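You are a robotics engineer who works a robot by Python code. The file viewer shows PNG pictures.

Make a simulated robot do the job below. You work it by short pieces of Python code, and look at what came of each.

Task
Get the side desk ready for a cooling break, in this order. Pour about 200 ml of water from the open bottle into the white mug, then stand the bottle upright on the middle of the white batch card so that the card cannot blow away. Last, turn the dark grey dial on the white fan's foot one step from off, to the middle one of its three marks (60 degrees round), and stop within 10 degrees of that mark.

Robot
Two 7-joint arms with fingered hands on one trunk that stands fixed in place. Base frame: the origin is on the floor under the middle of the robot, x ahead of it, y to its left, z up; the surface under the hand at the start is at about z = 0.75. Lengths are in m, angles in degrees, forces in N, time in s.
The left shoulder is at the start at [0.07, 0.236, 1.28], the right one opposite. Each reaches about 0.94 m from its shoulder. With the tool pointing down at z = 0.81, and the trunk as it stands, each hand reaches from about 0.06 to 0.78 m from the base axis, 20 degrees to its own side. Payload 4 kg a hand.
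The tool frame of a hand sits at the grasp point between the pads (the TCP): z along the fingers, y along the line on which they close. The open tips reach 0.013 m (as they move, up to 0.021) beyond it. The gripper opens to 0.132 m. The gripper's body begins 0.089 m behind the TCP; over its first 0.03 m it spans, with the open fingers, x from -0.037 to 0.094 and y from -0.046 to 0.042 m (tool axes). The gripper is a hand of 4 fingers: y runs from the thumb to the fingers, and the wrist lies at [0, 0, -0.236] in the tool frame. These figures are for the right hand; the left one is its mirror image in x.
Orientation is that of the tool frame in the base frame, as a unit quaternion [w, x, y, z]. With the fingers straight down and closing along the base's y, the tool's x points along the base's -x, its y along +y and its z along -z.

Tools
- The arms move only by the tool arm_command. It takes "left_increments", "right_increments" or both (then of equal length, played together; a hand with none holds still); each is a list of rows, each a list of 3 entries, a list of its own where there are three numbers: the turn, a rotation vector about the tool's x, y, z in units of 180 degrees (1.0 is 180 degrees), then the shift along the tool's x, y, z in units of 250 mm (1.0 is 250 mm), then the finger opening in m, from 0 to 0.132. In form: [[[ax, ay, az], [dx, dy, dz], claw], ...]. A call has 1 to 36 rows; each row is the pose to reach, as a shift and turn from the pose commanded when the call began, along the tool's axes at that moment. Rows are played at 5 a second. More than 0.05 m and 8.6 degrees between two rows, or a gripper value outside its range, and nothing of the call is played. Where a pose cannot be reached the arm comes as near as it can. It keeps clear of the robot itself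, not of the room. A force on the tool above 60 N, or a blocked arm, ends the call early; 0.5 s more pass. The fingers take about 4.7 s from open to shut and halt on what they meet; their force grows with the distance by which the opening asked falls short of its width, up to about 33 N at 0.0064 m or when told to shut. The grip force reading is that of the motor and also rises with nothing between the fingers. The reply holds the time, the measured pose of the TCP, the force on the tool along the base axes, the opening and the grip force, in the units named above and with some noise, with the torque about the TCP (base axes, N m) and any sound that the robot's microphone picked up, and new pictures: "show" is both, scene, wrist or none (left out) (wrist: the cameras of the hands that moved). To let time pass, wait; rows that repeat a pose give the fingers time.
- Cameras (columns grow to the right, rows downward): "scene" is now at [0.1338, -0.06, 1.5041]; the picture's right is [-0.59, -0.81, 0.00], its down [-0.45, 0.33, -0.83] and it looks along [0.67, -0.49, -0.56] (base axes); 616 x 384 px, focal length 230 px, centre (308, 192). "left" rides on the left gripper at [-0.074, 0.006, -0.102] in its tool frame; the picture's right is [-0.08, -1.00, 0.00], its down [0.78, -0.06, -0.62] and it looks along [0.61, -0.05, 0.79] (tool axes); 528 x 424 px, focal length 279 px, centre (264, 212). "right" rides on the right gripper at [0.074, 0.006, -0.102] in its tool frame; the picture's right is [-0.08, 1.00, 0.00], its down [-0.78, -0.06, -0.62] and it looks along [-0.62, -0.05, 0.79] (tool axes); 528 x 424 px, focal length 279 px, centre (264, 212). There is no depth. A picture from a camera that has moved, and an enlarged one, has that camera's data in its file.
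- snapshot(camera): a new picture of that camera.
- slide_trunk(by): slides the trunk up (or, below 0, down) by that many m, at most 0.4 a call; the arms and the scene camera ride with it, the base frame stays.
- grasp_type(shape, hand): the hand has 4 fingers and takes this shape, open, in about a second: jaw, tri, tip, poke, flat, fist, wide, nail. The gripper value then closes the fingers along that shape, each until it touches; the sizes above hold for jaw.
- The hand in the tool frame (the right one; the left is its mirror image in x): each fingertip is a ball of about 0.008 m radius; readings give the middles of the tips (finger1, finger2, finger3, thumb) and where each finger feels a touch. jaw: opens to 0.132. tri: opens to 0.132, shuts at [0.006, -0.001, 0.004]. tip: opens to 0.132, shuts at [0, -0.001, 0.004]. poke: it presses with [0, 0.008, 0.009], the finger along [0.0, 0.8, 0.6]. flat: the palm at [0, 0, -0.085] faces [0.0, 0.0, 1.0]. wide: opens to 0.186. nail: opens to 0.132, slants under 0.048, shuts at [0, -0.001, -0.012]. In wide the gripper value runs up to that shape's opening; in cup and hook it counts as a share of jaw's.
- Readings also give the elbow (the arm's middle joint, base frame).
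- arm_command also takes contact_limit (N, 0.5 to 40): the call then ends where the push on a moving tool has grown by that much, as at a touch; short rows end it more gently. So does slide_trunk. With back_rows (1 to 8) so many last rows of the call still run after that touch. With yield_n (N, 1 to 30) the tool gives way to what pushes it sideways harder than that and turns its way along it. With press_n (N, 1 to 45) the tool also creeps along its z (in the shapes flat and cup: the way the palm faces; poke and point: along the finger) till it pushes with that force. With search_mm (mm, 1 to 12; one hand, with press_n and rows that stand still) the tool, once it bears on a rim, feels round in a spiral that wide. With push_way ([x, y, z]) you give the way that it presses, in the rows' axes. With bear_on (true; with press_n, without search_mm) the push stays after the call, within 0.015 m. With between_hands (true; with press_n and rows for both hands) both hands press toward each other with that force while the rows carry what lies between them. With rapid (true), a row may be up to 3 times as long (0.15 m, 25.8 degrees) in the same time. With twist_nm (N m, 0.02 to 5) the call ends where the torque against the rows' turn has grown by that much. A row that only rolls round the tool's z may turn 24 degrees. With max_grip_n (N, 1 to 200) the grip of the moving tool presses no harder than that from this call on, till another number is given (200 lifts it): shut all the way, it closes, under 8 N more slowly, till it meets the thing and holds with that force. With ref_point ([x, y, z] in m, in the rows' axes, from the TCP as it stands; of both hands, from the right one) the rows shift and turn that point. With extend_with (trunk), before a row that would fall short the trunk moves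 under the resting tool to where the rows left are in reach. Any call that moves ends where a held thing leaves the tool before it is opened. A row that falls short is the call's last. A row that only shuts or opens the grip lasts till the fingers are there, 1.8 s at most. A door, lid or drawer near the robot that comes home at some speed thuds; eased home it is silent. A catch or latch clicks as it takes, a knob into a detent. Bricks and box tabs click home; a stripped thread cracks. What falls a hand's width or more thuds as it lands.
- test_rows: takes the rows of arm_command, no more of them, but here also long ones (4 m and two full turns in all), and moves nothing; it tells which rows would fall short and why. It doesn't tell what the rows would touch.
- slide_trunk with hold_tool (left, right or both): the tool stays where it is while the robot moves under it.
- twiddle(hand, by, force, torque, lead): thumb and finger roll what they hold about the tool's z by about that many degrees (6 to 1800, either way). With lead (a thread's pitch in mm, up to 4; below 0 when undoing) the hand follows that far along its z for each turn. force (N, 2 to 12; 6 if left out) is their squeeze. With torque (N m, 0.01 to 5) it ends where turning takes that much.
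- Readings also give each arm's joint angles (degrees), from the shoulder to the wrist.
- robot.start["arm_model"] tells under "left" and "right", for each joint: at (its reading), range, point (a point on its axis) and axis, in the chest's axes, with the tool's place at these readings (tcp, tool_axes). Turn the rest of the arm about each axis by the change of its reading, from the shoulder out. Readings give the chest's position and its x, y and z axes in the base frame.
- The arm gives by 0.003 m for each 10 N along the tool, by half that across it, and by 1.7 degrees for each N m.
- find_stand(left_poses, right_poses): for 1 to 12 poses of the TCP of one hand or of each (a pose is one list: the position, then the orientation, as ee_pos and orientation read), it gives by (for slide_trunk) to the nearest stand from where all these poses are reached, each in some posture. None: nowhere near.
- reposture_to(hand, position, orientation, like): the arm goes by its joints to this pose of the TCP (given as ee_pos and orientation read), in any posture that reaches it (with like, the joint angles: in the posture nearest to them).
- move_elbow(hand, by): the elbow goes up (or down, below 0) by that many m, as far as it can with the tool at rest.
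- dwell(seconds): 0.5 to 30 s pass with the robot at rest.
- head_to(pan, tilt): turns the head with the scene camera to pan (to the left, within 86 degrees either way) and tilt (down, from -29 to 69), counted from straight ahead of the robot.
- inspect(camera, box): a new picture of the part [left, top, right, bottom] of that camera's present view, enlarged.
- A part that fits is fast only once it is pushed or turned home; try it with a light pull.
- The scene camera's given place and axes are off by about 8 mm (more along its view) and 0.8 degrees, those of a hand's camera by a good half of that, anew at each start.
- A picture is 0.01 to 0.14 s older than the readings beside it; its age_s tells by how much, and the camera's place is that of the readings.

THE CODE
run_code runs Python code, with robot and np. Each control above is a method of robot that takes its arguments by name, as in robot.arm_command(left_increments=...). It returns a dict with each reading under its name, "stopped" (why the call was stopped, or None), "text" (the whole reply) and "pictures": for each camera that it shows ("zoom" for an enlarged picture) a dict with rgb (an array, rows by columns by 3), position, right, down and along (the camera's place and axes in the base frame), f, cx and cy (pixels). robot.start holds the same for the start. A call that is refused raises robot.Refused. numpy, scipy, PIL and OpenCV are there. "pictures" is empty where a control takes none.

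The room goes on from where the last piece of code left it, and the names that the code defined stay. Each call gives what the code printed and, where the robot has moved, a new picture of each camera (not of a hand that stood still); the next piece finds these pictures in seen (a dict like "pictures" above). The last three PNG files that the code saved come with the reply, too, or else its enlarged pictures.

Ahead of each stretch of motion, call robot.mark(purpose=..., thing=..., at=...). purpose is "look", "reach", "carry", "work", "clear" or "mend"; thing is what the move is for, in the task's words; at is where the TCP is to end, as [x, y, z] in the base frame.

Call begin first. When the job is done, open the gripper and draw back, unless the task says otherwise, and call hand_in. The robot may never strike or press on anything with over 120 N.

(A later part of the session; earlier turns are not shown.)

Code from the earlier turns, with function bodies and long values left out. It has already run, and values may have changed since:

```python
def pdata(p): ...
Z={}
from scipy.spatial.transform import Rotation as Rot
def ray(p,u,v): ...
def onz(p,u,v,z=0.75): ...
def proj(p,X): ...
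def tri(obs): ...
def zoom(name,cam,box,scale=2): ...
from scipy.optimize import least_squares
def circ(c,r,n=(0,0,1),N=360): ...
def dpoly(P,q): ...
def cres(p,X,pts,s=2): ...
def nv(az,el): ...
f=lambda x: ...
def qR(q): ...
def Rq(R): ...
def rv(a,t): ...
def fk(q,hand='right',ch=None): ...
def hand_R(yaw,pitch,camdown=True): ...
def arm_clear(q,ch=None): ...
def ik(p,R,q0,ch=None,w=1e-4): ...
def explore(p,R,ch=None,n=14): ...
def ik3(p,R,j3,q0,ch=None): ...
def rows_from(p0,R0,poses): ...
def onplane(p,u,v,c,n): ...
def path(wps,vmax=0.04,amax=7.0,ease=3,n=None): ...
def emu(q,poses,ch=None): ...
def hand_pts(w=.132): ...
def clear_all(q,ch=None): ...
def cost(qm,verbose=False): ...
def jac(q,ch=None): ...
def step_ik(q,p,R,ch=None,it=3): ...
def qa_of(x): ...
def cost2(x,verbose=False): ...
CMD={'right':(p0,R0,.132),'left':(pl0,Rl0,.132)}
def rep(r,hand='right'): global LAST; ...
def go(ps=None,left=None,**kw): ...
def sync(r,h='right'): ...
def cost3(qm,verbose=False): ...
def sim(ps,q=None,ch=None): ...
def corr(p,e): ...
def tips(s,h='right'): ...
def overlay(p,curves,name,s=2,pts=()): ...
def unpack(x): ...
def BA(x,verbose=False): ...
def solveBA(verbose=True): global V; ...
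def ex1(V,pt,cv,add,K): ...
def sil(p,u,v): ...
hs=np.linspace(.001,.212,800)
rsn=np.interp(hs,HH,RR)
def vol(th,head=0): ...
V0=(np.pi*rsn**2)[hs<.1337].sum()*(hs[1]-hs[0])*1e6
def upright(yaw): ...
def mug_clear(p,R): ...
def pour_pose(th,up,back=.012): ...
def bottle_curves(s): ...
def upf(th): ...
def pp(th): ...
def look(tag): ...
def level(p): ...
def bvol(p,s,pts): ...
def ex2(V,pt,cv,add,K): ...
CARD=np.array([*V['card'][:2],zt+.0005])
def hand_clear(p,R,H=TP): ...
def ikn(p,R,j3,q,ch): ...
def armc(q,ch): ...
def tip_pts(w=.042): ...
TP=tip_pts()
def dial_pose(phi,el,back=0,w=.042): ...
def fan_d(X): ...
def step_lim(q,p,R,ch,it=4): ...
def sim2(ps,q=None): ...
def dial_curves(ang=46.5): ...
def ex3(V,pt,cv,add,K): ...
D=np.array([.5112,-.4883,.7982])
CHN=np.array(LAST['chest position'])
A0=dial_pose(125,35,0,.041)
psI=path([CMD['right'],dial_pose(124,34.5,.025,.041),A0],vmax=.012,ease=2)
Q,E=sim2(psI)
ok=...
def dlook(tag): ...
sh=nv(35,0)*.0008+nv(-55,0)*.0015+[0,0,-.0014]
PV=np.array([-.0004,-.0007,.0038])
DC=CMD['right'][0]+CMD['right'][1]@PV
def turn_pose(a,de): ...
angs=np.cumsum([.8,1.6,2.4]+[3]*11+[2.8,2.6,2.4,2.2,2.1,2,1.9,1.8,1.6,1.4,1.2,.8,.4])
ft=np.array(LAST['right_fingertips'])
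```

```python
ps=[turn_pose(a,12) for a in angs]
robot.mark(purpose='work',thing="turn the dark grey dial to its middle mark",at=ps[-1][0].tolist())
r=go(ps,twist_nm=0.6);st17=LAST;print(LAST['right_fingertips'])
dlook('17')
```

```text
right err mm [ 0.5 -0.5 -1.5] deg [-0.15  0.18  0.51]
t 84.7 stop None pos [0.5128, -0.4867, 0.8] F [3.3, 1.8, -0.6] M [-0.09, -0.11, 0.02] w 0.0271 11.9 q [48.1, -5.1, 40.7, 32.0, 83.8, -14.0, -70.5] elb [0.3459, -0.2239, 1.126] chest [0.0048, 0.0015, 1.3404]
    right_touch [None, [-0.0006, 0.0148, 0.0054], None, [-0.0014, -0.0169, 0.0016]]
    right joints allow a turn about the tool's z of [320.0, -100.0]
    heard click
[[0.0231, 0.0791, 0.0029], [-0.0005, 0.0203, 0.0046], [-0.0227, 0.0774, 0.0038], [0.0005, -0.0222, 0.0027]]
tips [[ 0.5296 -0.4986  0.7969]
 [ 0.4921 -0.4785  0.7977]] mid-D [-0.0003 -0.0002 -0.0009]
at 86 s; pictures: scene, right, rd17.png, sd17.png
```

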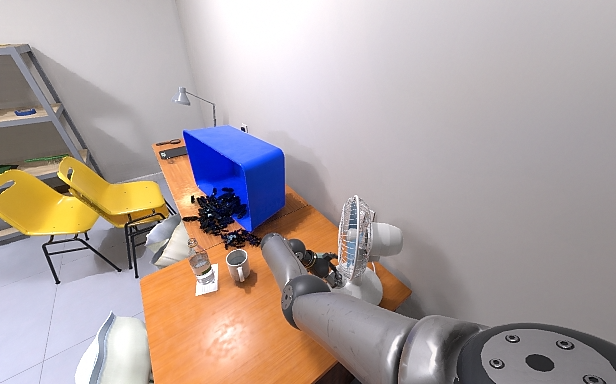

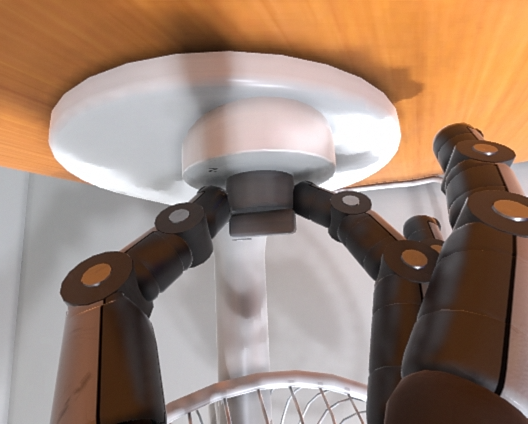

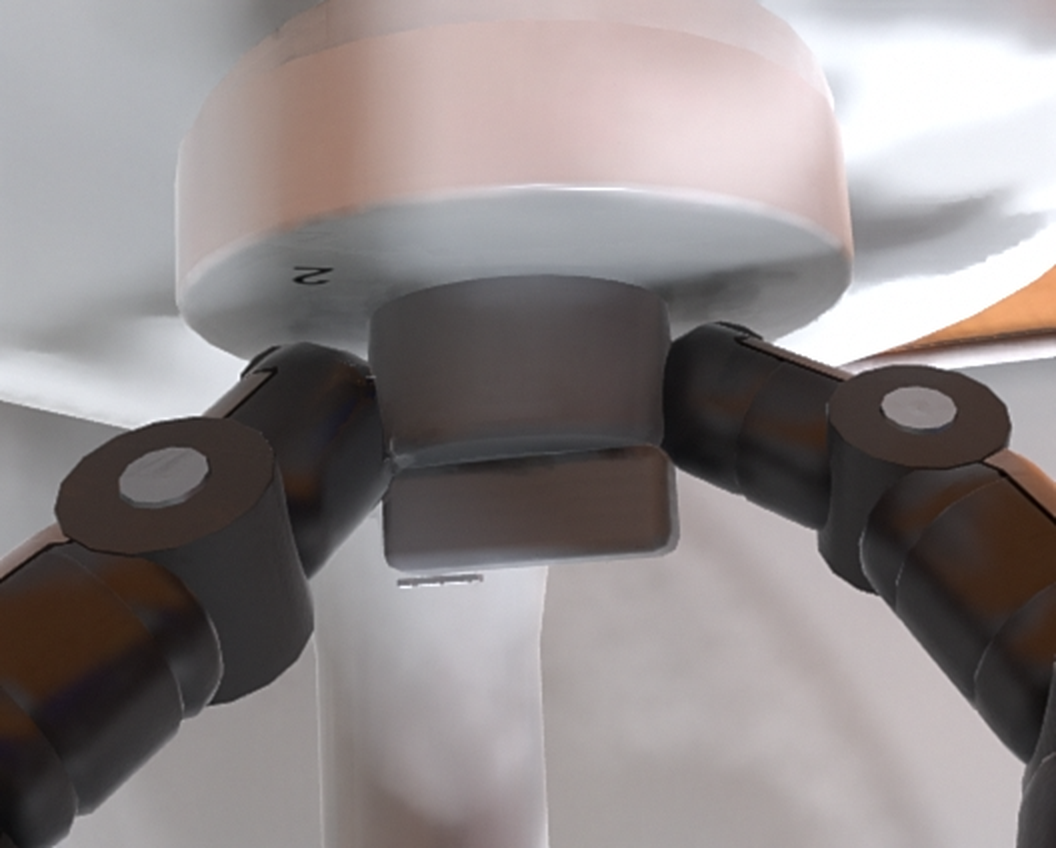

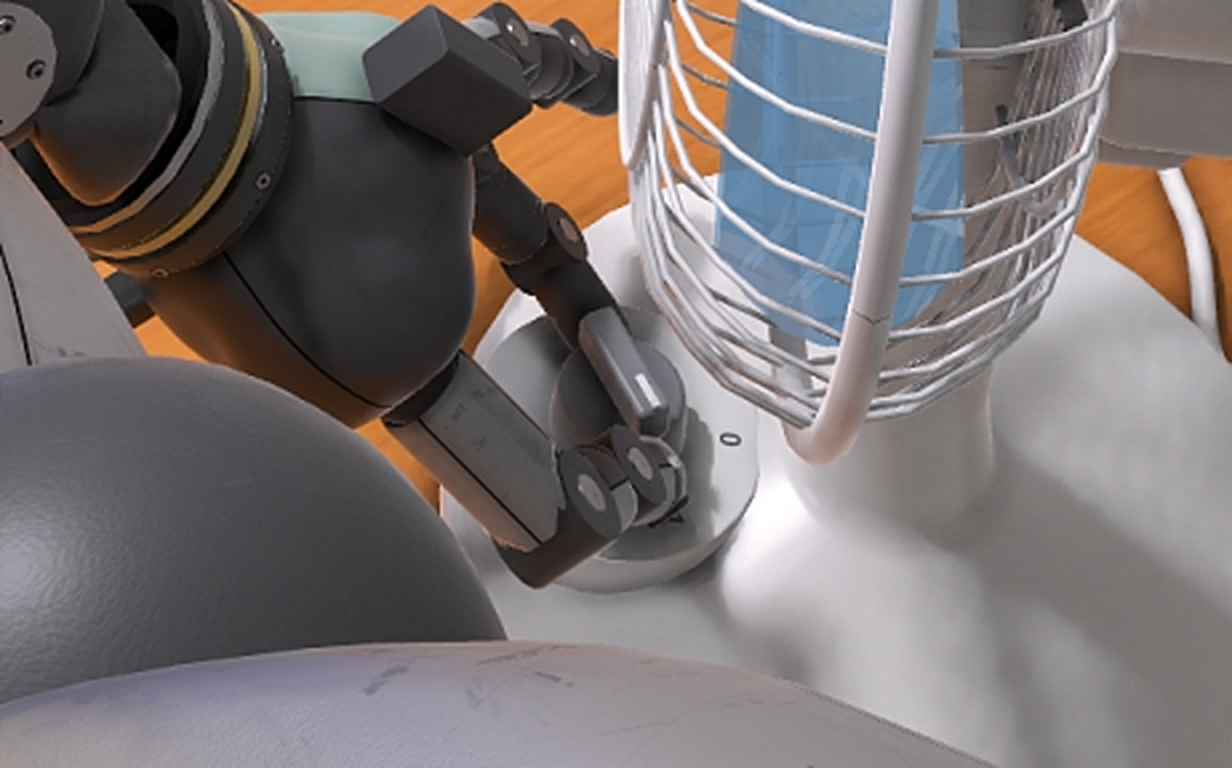

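```python
pq=corr(Z['sd17'],V['es']);a,b=onz(pq,601/2,312/2,.8123),onz(pq,657/2,411/2,.8123);ang=46.5-np.degrees(np.arctan2(*(a-b)[1::-1]));print('turned',ang)
c0=CMD['right'];o0=(c0[0],c0[1],.05)
END=(np.array([.55,-.30,.91]),hand_R(-45,25),.132)
ps=path([o0,(c0[0]+nv(68,0)*.03+[0,0,.024],hand_R(-112,42),.055),(np.array([.53,-.40,.86]),hand_R(-85,32),.085),END],vmax=.022,amax=6,ease=3)
Q,E=sim2(ps)
for (p,R,w),q,e in zip(ps,Q,E): print(p.round(3),q.round(),round(e,4),armc(q,CHN).round(3),np.round(hand_clear(p,R,tip_pts(w)),3))
t=robot.test_rows(right_increments=rows_from(*c0[:2],[o0]+ps))['text'];print(t)
if abs(ang-60)<6 and t.startswith('every'):
    robot.mark(purpose='clear',thing='dark grey dial',at=END[0].tolist())
    r=go([o0])
    if r['right_width']>.04: go(ps)
    p=robot.snapshot(camera='scene')['pictures']['scene'];u,v=proj(corr(p,V['es']),D)
    zoom('sd18','scene',[int(u-18),int(v-14),int(u+18),int(v+14)])
    zoom('fin','scene',[175,228,275,302]);zoom('fin2','scene',[150,180,420,330])
```

```text
turned 61.560483062031345
[ 0.514 -0.482  0.805] [ 51.  -5.  45.  29.  83.  -9. -70.] 0.0 0.101 [0.022 0.039]
[ 0.518 -0.474  0.812] [ 52.  -7.  49.  30.  83.  -3. -72.] 0.0 0.113 [0.031 0.046]
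[ 0.522 -0.463  0.822] [ 52.  -9.  52.  32.  83.   3. -74.] 0.0 0.129 [0.044 0.054]
[ 0.525 -0.45   0.831] [ 51. -12.  50.  33.  83.   5. -74.] 0.0051 0.147 [0.057 0.063]
[ 0.526 -0.438  0.839] [ 50. -12.  44.  29.  83.   4. -72.] 0.0184 0.161 [0.06  0.069]
[ 0.527 -0.427  0.845] [ 46. -12.  32.  30.  83.  -4. -72.] 0.0326 0.169 [0.06  0.075]
[ 0.528 -0.416  0.851] [ 36. -12.  17.  43.  83. -14. -77.] 0.0413 0.162 [0.06  0.078]
[ 0.529 -0.405  0.857] [ 27. -12.   8.  57.  83. -18. -83.] 0.039 0.158 [0.06 0.08]
[ 0.531 -0.392  0.864] [ 20. -12.   1.  67.  83. -20. -88.] 0.0305 0.165 [0.06  0.084]
[ 0.533 -0.379  0.871] [ 15. -12.  -4.  75.  83. -20. -92.] 0.0184 0.179 [0.061 0.088]
[ 0.536 -0.366  0.878] [ 11. -12.  -9.  82.  83. -20. -96.] 0.0042 0.196 [0.063 0.093]
[ 0.538 -0.352  0.885] [  7. -11. -12.  87.  81. -21. -99.] 0.0 0.204 [0.065 0.098]
[ 0.541 -0.337  0.892] [   4.  -10.  -15.   91.   78.  -21. -100.] 0.0 0.209 [0.068 0.103]
[ 0.545 -0.323  0.899] [   1.   -8.  -18.   95.   76.  -22. -102.] 0.0 0.213 [0.072 0.108]
[ 0.547 -0.312  0.905] [  -0.   -7.  -20.   98.   73.  -23. -102.] 0.0 0.216 [0.075 0.112]
[ 0.549 -0.304  0.908] [  -2.   -6.  -21.  100.   72.  -23. -103.] 0.0 0.218 [0.077 0.114]
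[ 0.55 -0.3   0.91] [  -2.   -5.  -21.  100.   71.  -23. -103.] 0.0 0.219 [0.078 0.115]
right hand would fall short: row 6, 7, 8, 9, 10, 11, 12, 13, 14, 15, 16, 17, 18 (row 6: the arm would meet the robot's body; short by 0.003 m and 1.0 degrees; another posture of the arm reaches the last pose; with extend_with the robot looks for a place from which the rows are in reach)
right fingertips at the last pose, as now bent (base frame): [[0.601, -0.239, 0.888], [0.567, -0.289, 0.908], [0.614, -0.255, 0.929], [0.536, -0.318, 0.909]]
at 88 s; pictures: scene
```

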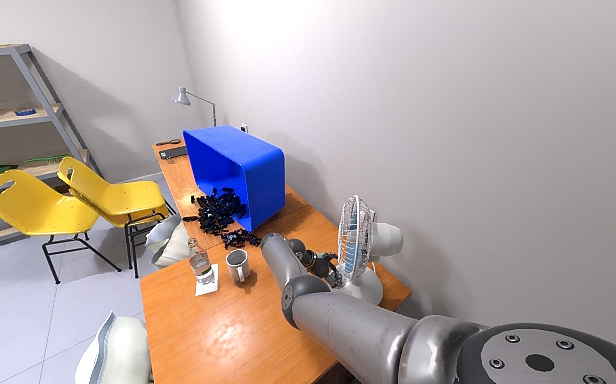

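```python
END=(np.array([.62,-.36,.89]),hand_R(-38,18),.132)
ps=path([o0,(c0[0]+nv(60,0)*.026+[0,0,.02],hand_R(-110,42),.055),(np.array([.575,-.43,.848]),hand_R(-78,28),.085),END],vmax=.022,amax=6.5,ease=3)
Q,E=sim2(ps)
for (p,R,w),q,e in zip(ps,Q,E): print(p.round(3),q.round(),round(e,4),armc(q,CHN).round(3),np.round(hand_clear(p,R,tip_pts(w)),3))
t=robot.test_rows(right_increments=rows_from(*c0[:2],[o0]+ps))['text'];print(t)
if t.startswith('every'):
    robot.mark(purpose='clear',thing='dark grey dial',at=END[0].tolist())
    r=go([o0])
    if r['right_width']>.04: go(ps)
    p=robot.snapshot(camera='scene')['pictures']['scene'];u,v=proj(corr(p,V['es']),D)
    zoom('sd18','scene',[int(u-18),int(v-14),int(u+18),int(v+14)])
    zoom('fin','scene',[175,228,275,302]);zoom('fin2','scene',[150,180,420,330])
```

```text
[ 0.514 -0.482  0.805] [ 50.  -5.  44.  29.  83.  -9. -70.] 0.0 0.101 [0.022 0.039]
[ 0.518 -0.474  0.812] [ 50.  -8.  46.  32.  83.  -5. -73.] 0.0 0.113 [0.031 0.046]
[ 0.525 -0.464  0.821] [ 50. -10.  46.  34.  83.  -2. -75.] 0.0 0.129 [0.042 0.053]
[ 0.533 -0.456  0.827] [ 47. -12.  40.  35.  83.  -2. -75.] 0.0002 0.145 [0.051 0.058]
[ 0.542 -0.45   0.832] [ 44. -12.  32.  35.  83.  -5. -75.] 0.0041 0.156 [0.058 0.062]
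[ 0.551 -0.445  0.837] [ 39. -12.  21.  40.  83. -11. -76.] 0.0042 0.162 [0.058 0.062]
[ 0.56  -0.441  0.84 ] [ 33. -11.  11.  46.  83. -15. -79.] 0.0 0.166 [0.057 0.061]
[ 0.569 -0.435  0.844] [ 28. -11.   7.  53.  80. -15. -82.] 0.0 0.167 [0.056 0.06 ]
[ 0.577 -0.428  0.849] [ 24. -11.   3.  60.  77. -15. -85.] 0.0 0.167 [0.055 0.061]
[ 0.584 -0.42   0.855] [ 19. -10.  -0.  66.  73. -16. -88.] 0.0 0.166 [0.055 0.062]
[ 0.591 -0.411  0.861] [ 15.  -9.  -3.  71.  70. -16. -89.] 0.0 0.165 [0.055 0.065]
[ 0.598 -0.401  0.867] [ 11.  -7.  -5.  76.  66. -17. -90.] 0.0 0.163 [0.056 0.068]
[ 0.605 -0.39   0.873] [  8.  -5.  -8.  81.  61. -18. -91.] 0.0 0.16 [0.058 0.071]
[ 0.611 -0.379  0.88 ] [  5.  -3.  -9.  84.  57. -18. -91.] 0.0 0.157 [0.06  0.074]
[ 0.616 -0.369  0.885] [  3.  -1. -11.  87.  53. -19. -90.] 0.0 0.153 [0.064 0.077]
[ 0.619 -0.363  0.888] [  2.   0. -11.  89.  51. -19. -90.] 0.0 0.151 [0.067 0.079]
[ 0.62 -0.36  0.89] [  1.   1. -12.  89.  50. -19. -90.] 0.0 0.15 [0.068 0.08 ]
every row is in reach
right fingertips at the last pose, as now bent (base frame): [[0.665, -0.295, 0.867], [0.636, -0.347, 0.888], [0.676, -0.306, 0.91], [0.609, -0.379, 0.889]]
right err mm [ 1.7 -1.1 -1.4] deg [-0.35  0.08  0.13]
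t 92.5 stop None pos [0.514, -0.4873, 0.8001] F [0.5, -0.4, -0.4] M [-0.03, -0.03, 0.01] w 0.0501 0.1 q [48.9, -4.7, 41.1, 30.2, 83.6, -13.4, -69.2] elb [0.3493, -0.226, 1.128] chest [0.0062, 0.0008, 1.3387]
    left_mean force [0.03, 0.08, -0.06]
    right_mean force [-0.32, -0.04, 0.39]
    right joints allow a turn about the tool's z of [320.0, -100.0]
right err mm [ 1.1 -1.1 -1.2] deg [-0.16  0.21  0.18]
t 97.8 stop None pos [0.6211, -0.3611, 0.8888] F [0.4, 0.2, -0.1] M [-0.01, 0.01, 0.01] w 0.1323 0.0 q [0.8, 1.8, -13.4, 89.5, 50.8, -19.4, -88.7] elb [0.1074, -0.2403, 0.9942] chest [0.0036, 0.0015, 1.3394]
    right joints allow a turn about the tool's z of [60.0, -310.0]
at 99 s; pictures: scene, right, sd18.png, fin.png, fin2.png
```

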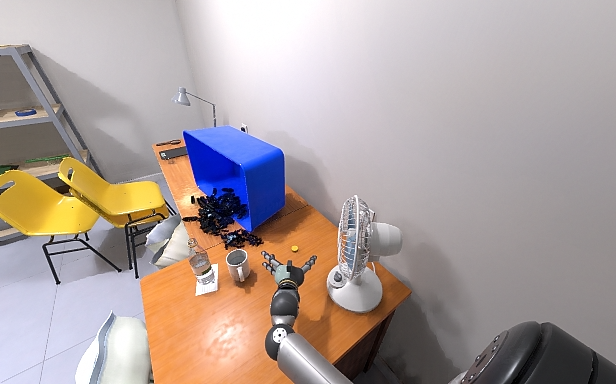

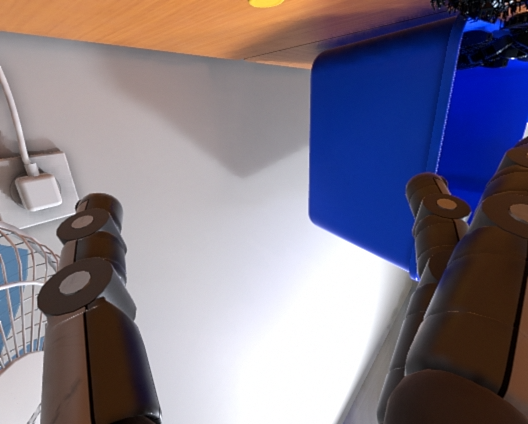

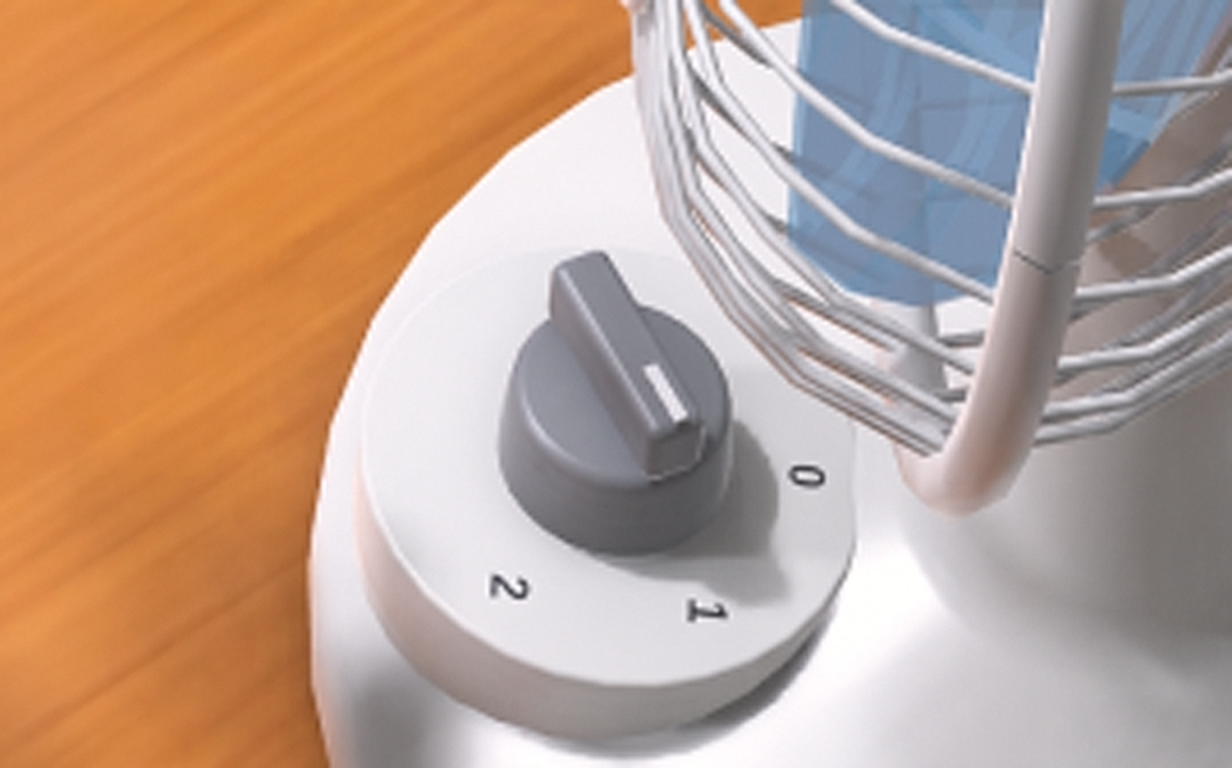

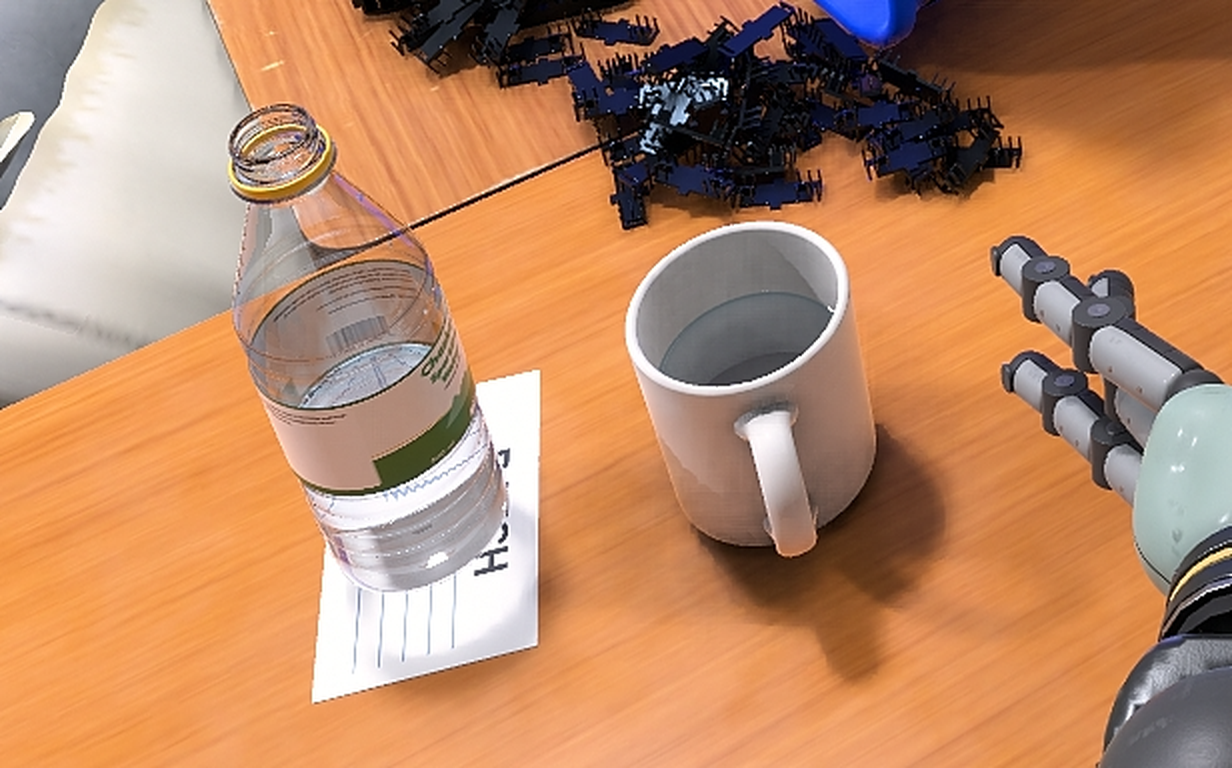

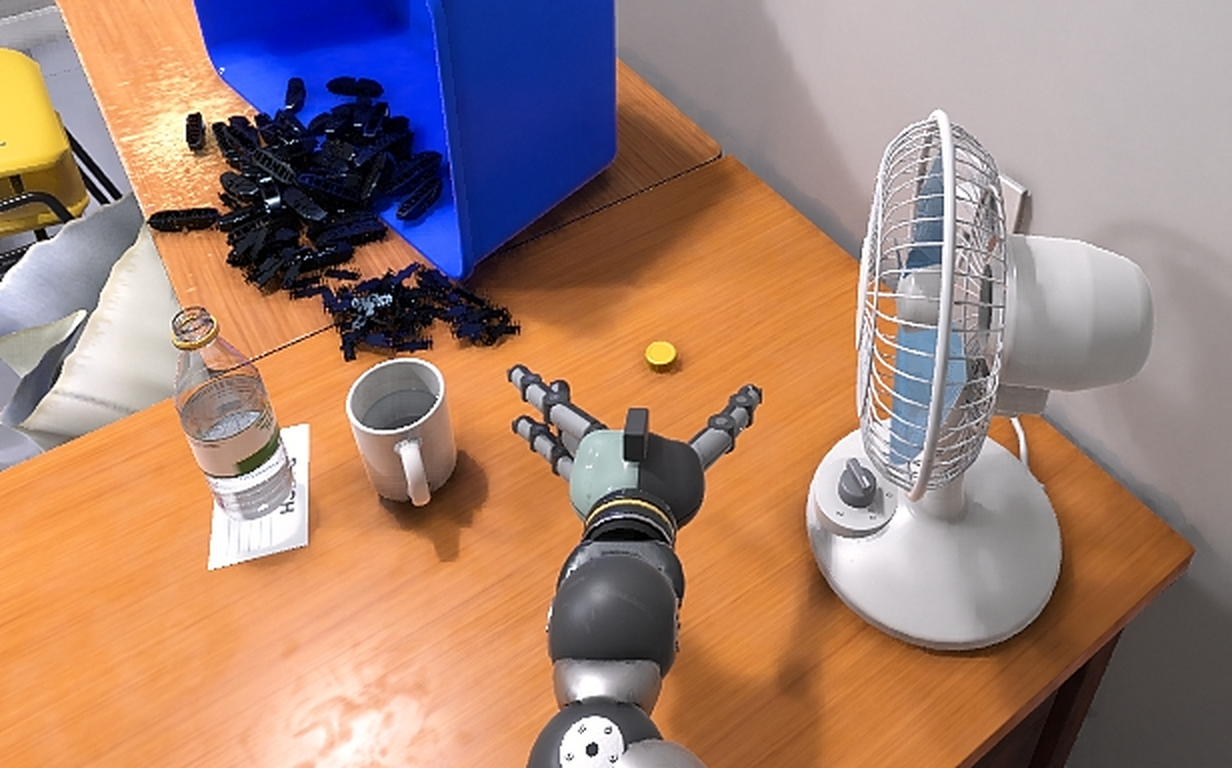

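```python
pq=corr(Z['sd18'],V['es']);a,b=onz(pq,579/2,257/2,.8123),onz(pq,678/2,431/2,.8123)
m=[onz(pq,u/2,v/2,.7869) for u,v in [(807,476),(706,611),(509,587)]];c=m[0]+m[2]-m[1]
az=lambda d:np.degrees(np.arctan2(d[1],d[0]))
print('pointer',az(b-a),'mark 1',az(m[2]-m[0])+90,'centre',c)
pq=corr(Z['fin'],V['es'])
bc=onz(pq,282/2,160/2,.9505);print('bottle',bc,'card',CARD,[onz(pq,u/2,v/2,.751) for u,v in [(540,370),(311,703)]])
s=least_squares(lambda x:cres(pq,circ([*bc[:2],x[0]],.0308),[(303,400),(335,365),(380,347),(425,346)]),[.81]);h=s.x[0]-.751
print('level',h,'poured',V0-(np.pi*rsn**2)[hs<h].sum()*(hs[1]-hs[0])*1e6)
```

```text
pointer 165.10306328644853 mark 1 166.307014220261 centre [ 0.5111 -0.4889  0.7869]
bottle [ 0.8284 -0.0851  0.9505] card [ 0.8272 -0.0877  0.7512] [array([ 0.8749, -0.1438,  0.751 ]), array([ 0.7786, -0.0312,  0.751 ])]
level 0.06805677695305234 poured 195.96852723412493
at 99 s; pictures: none, as the robot has not moved
```

Request:
hand_in()

```text
Handed in.
```

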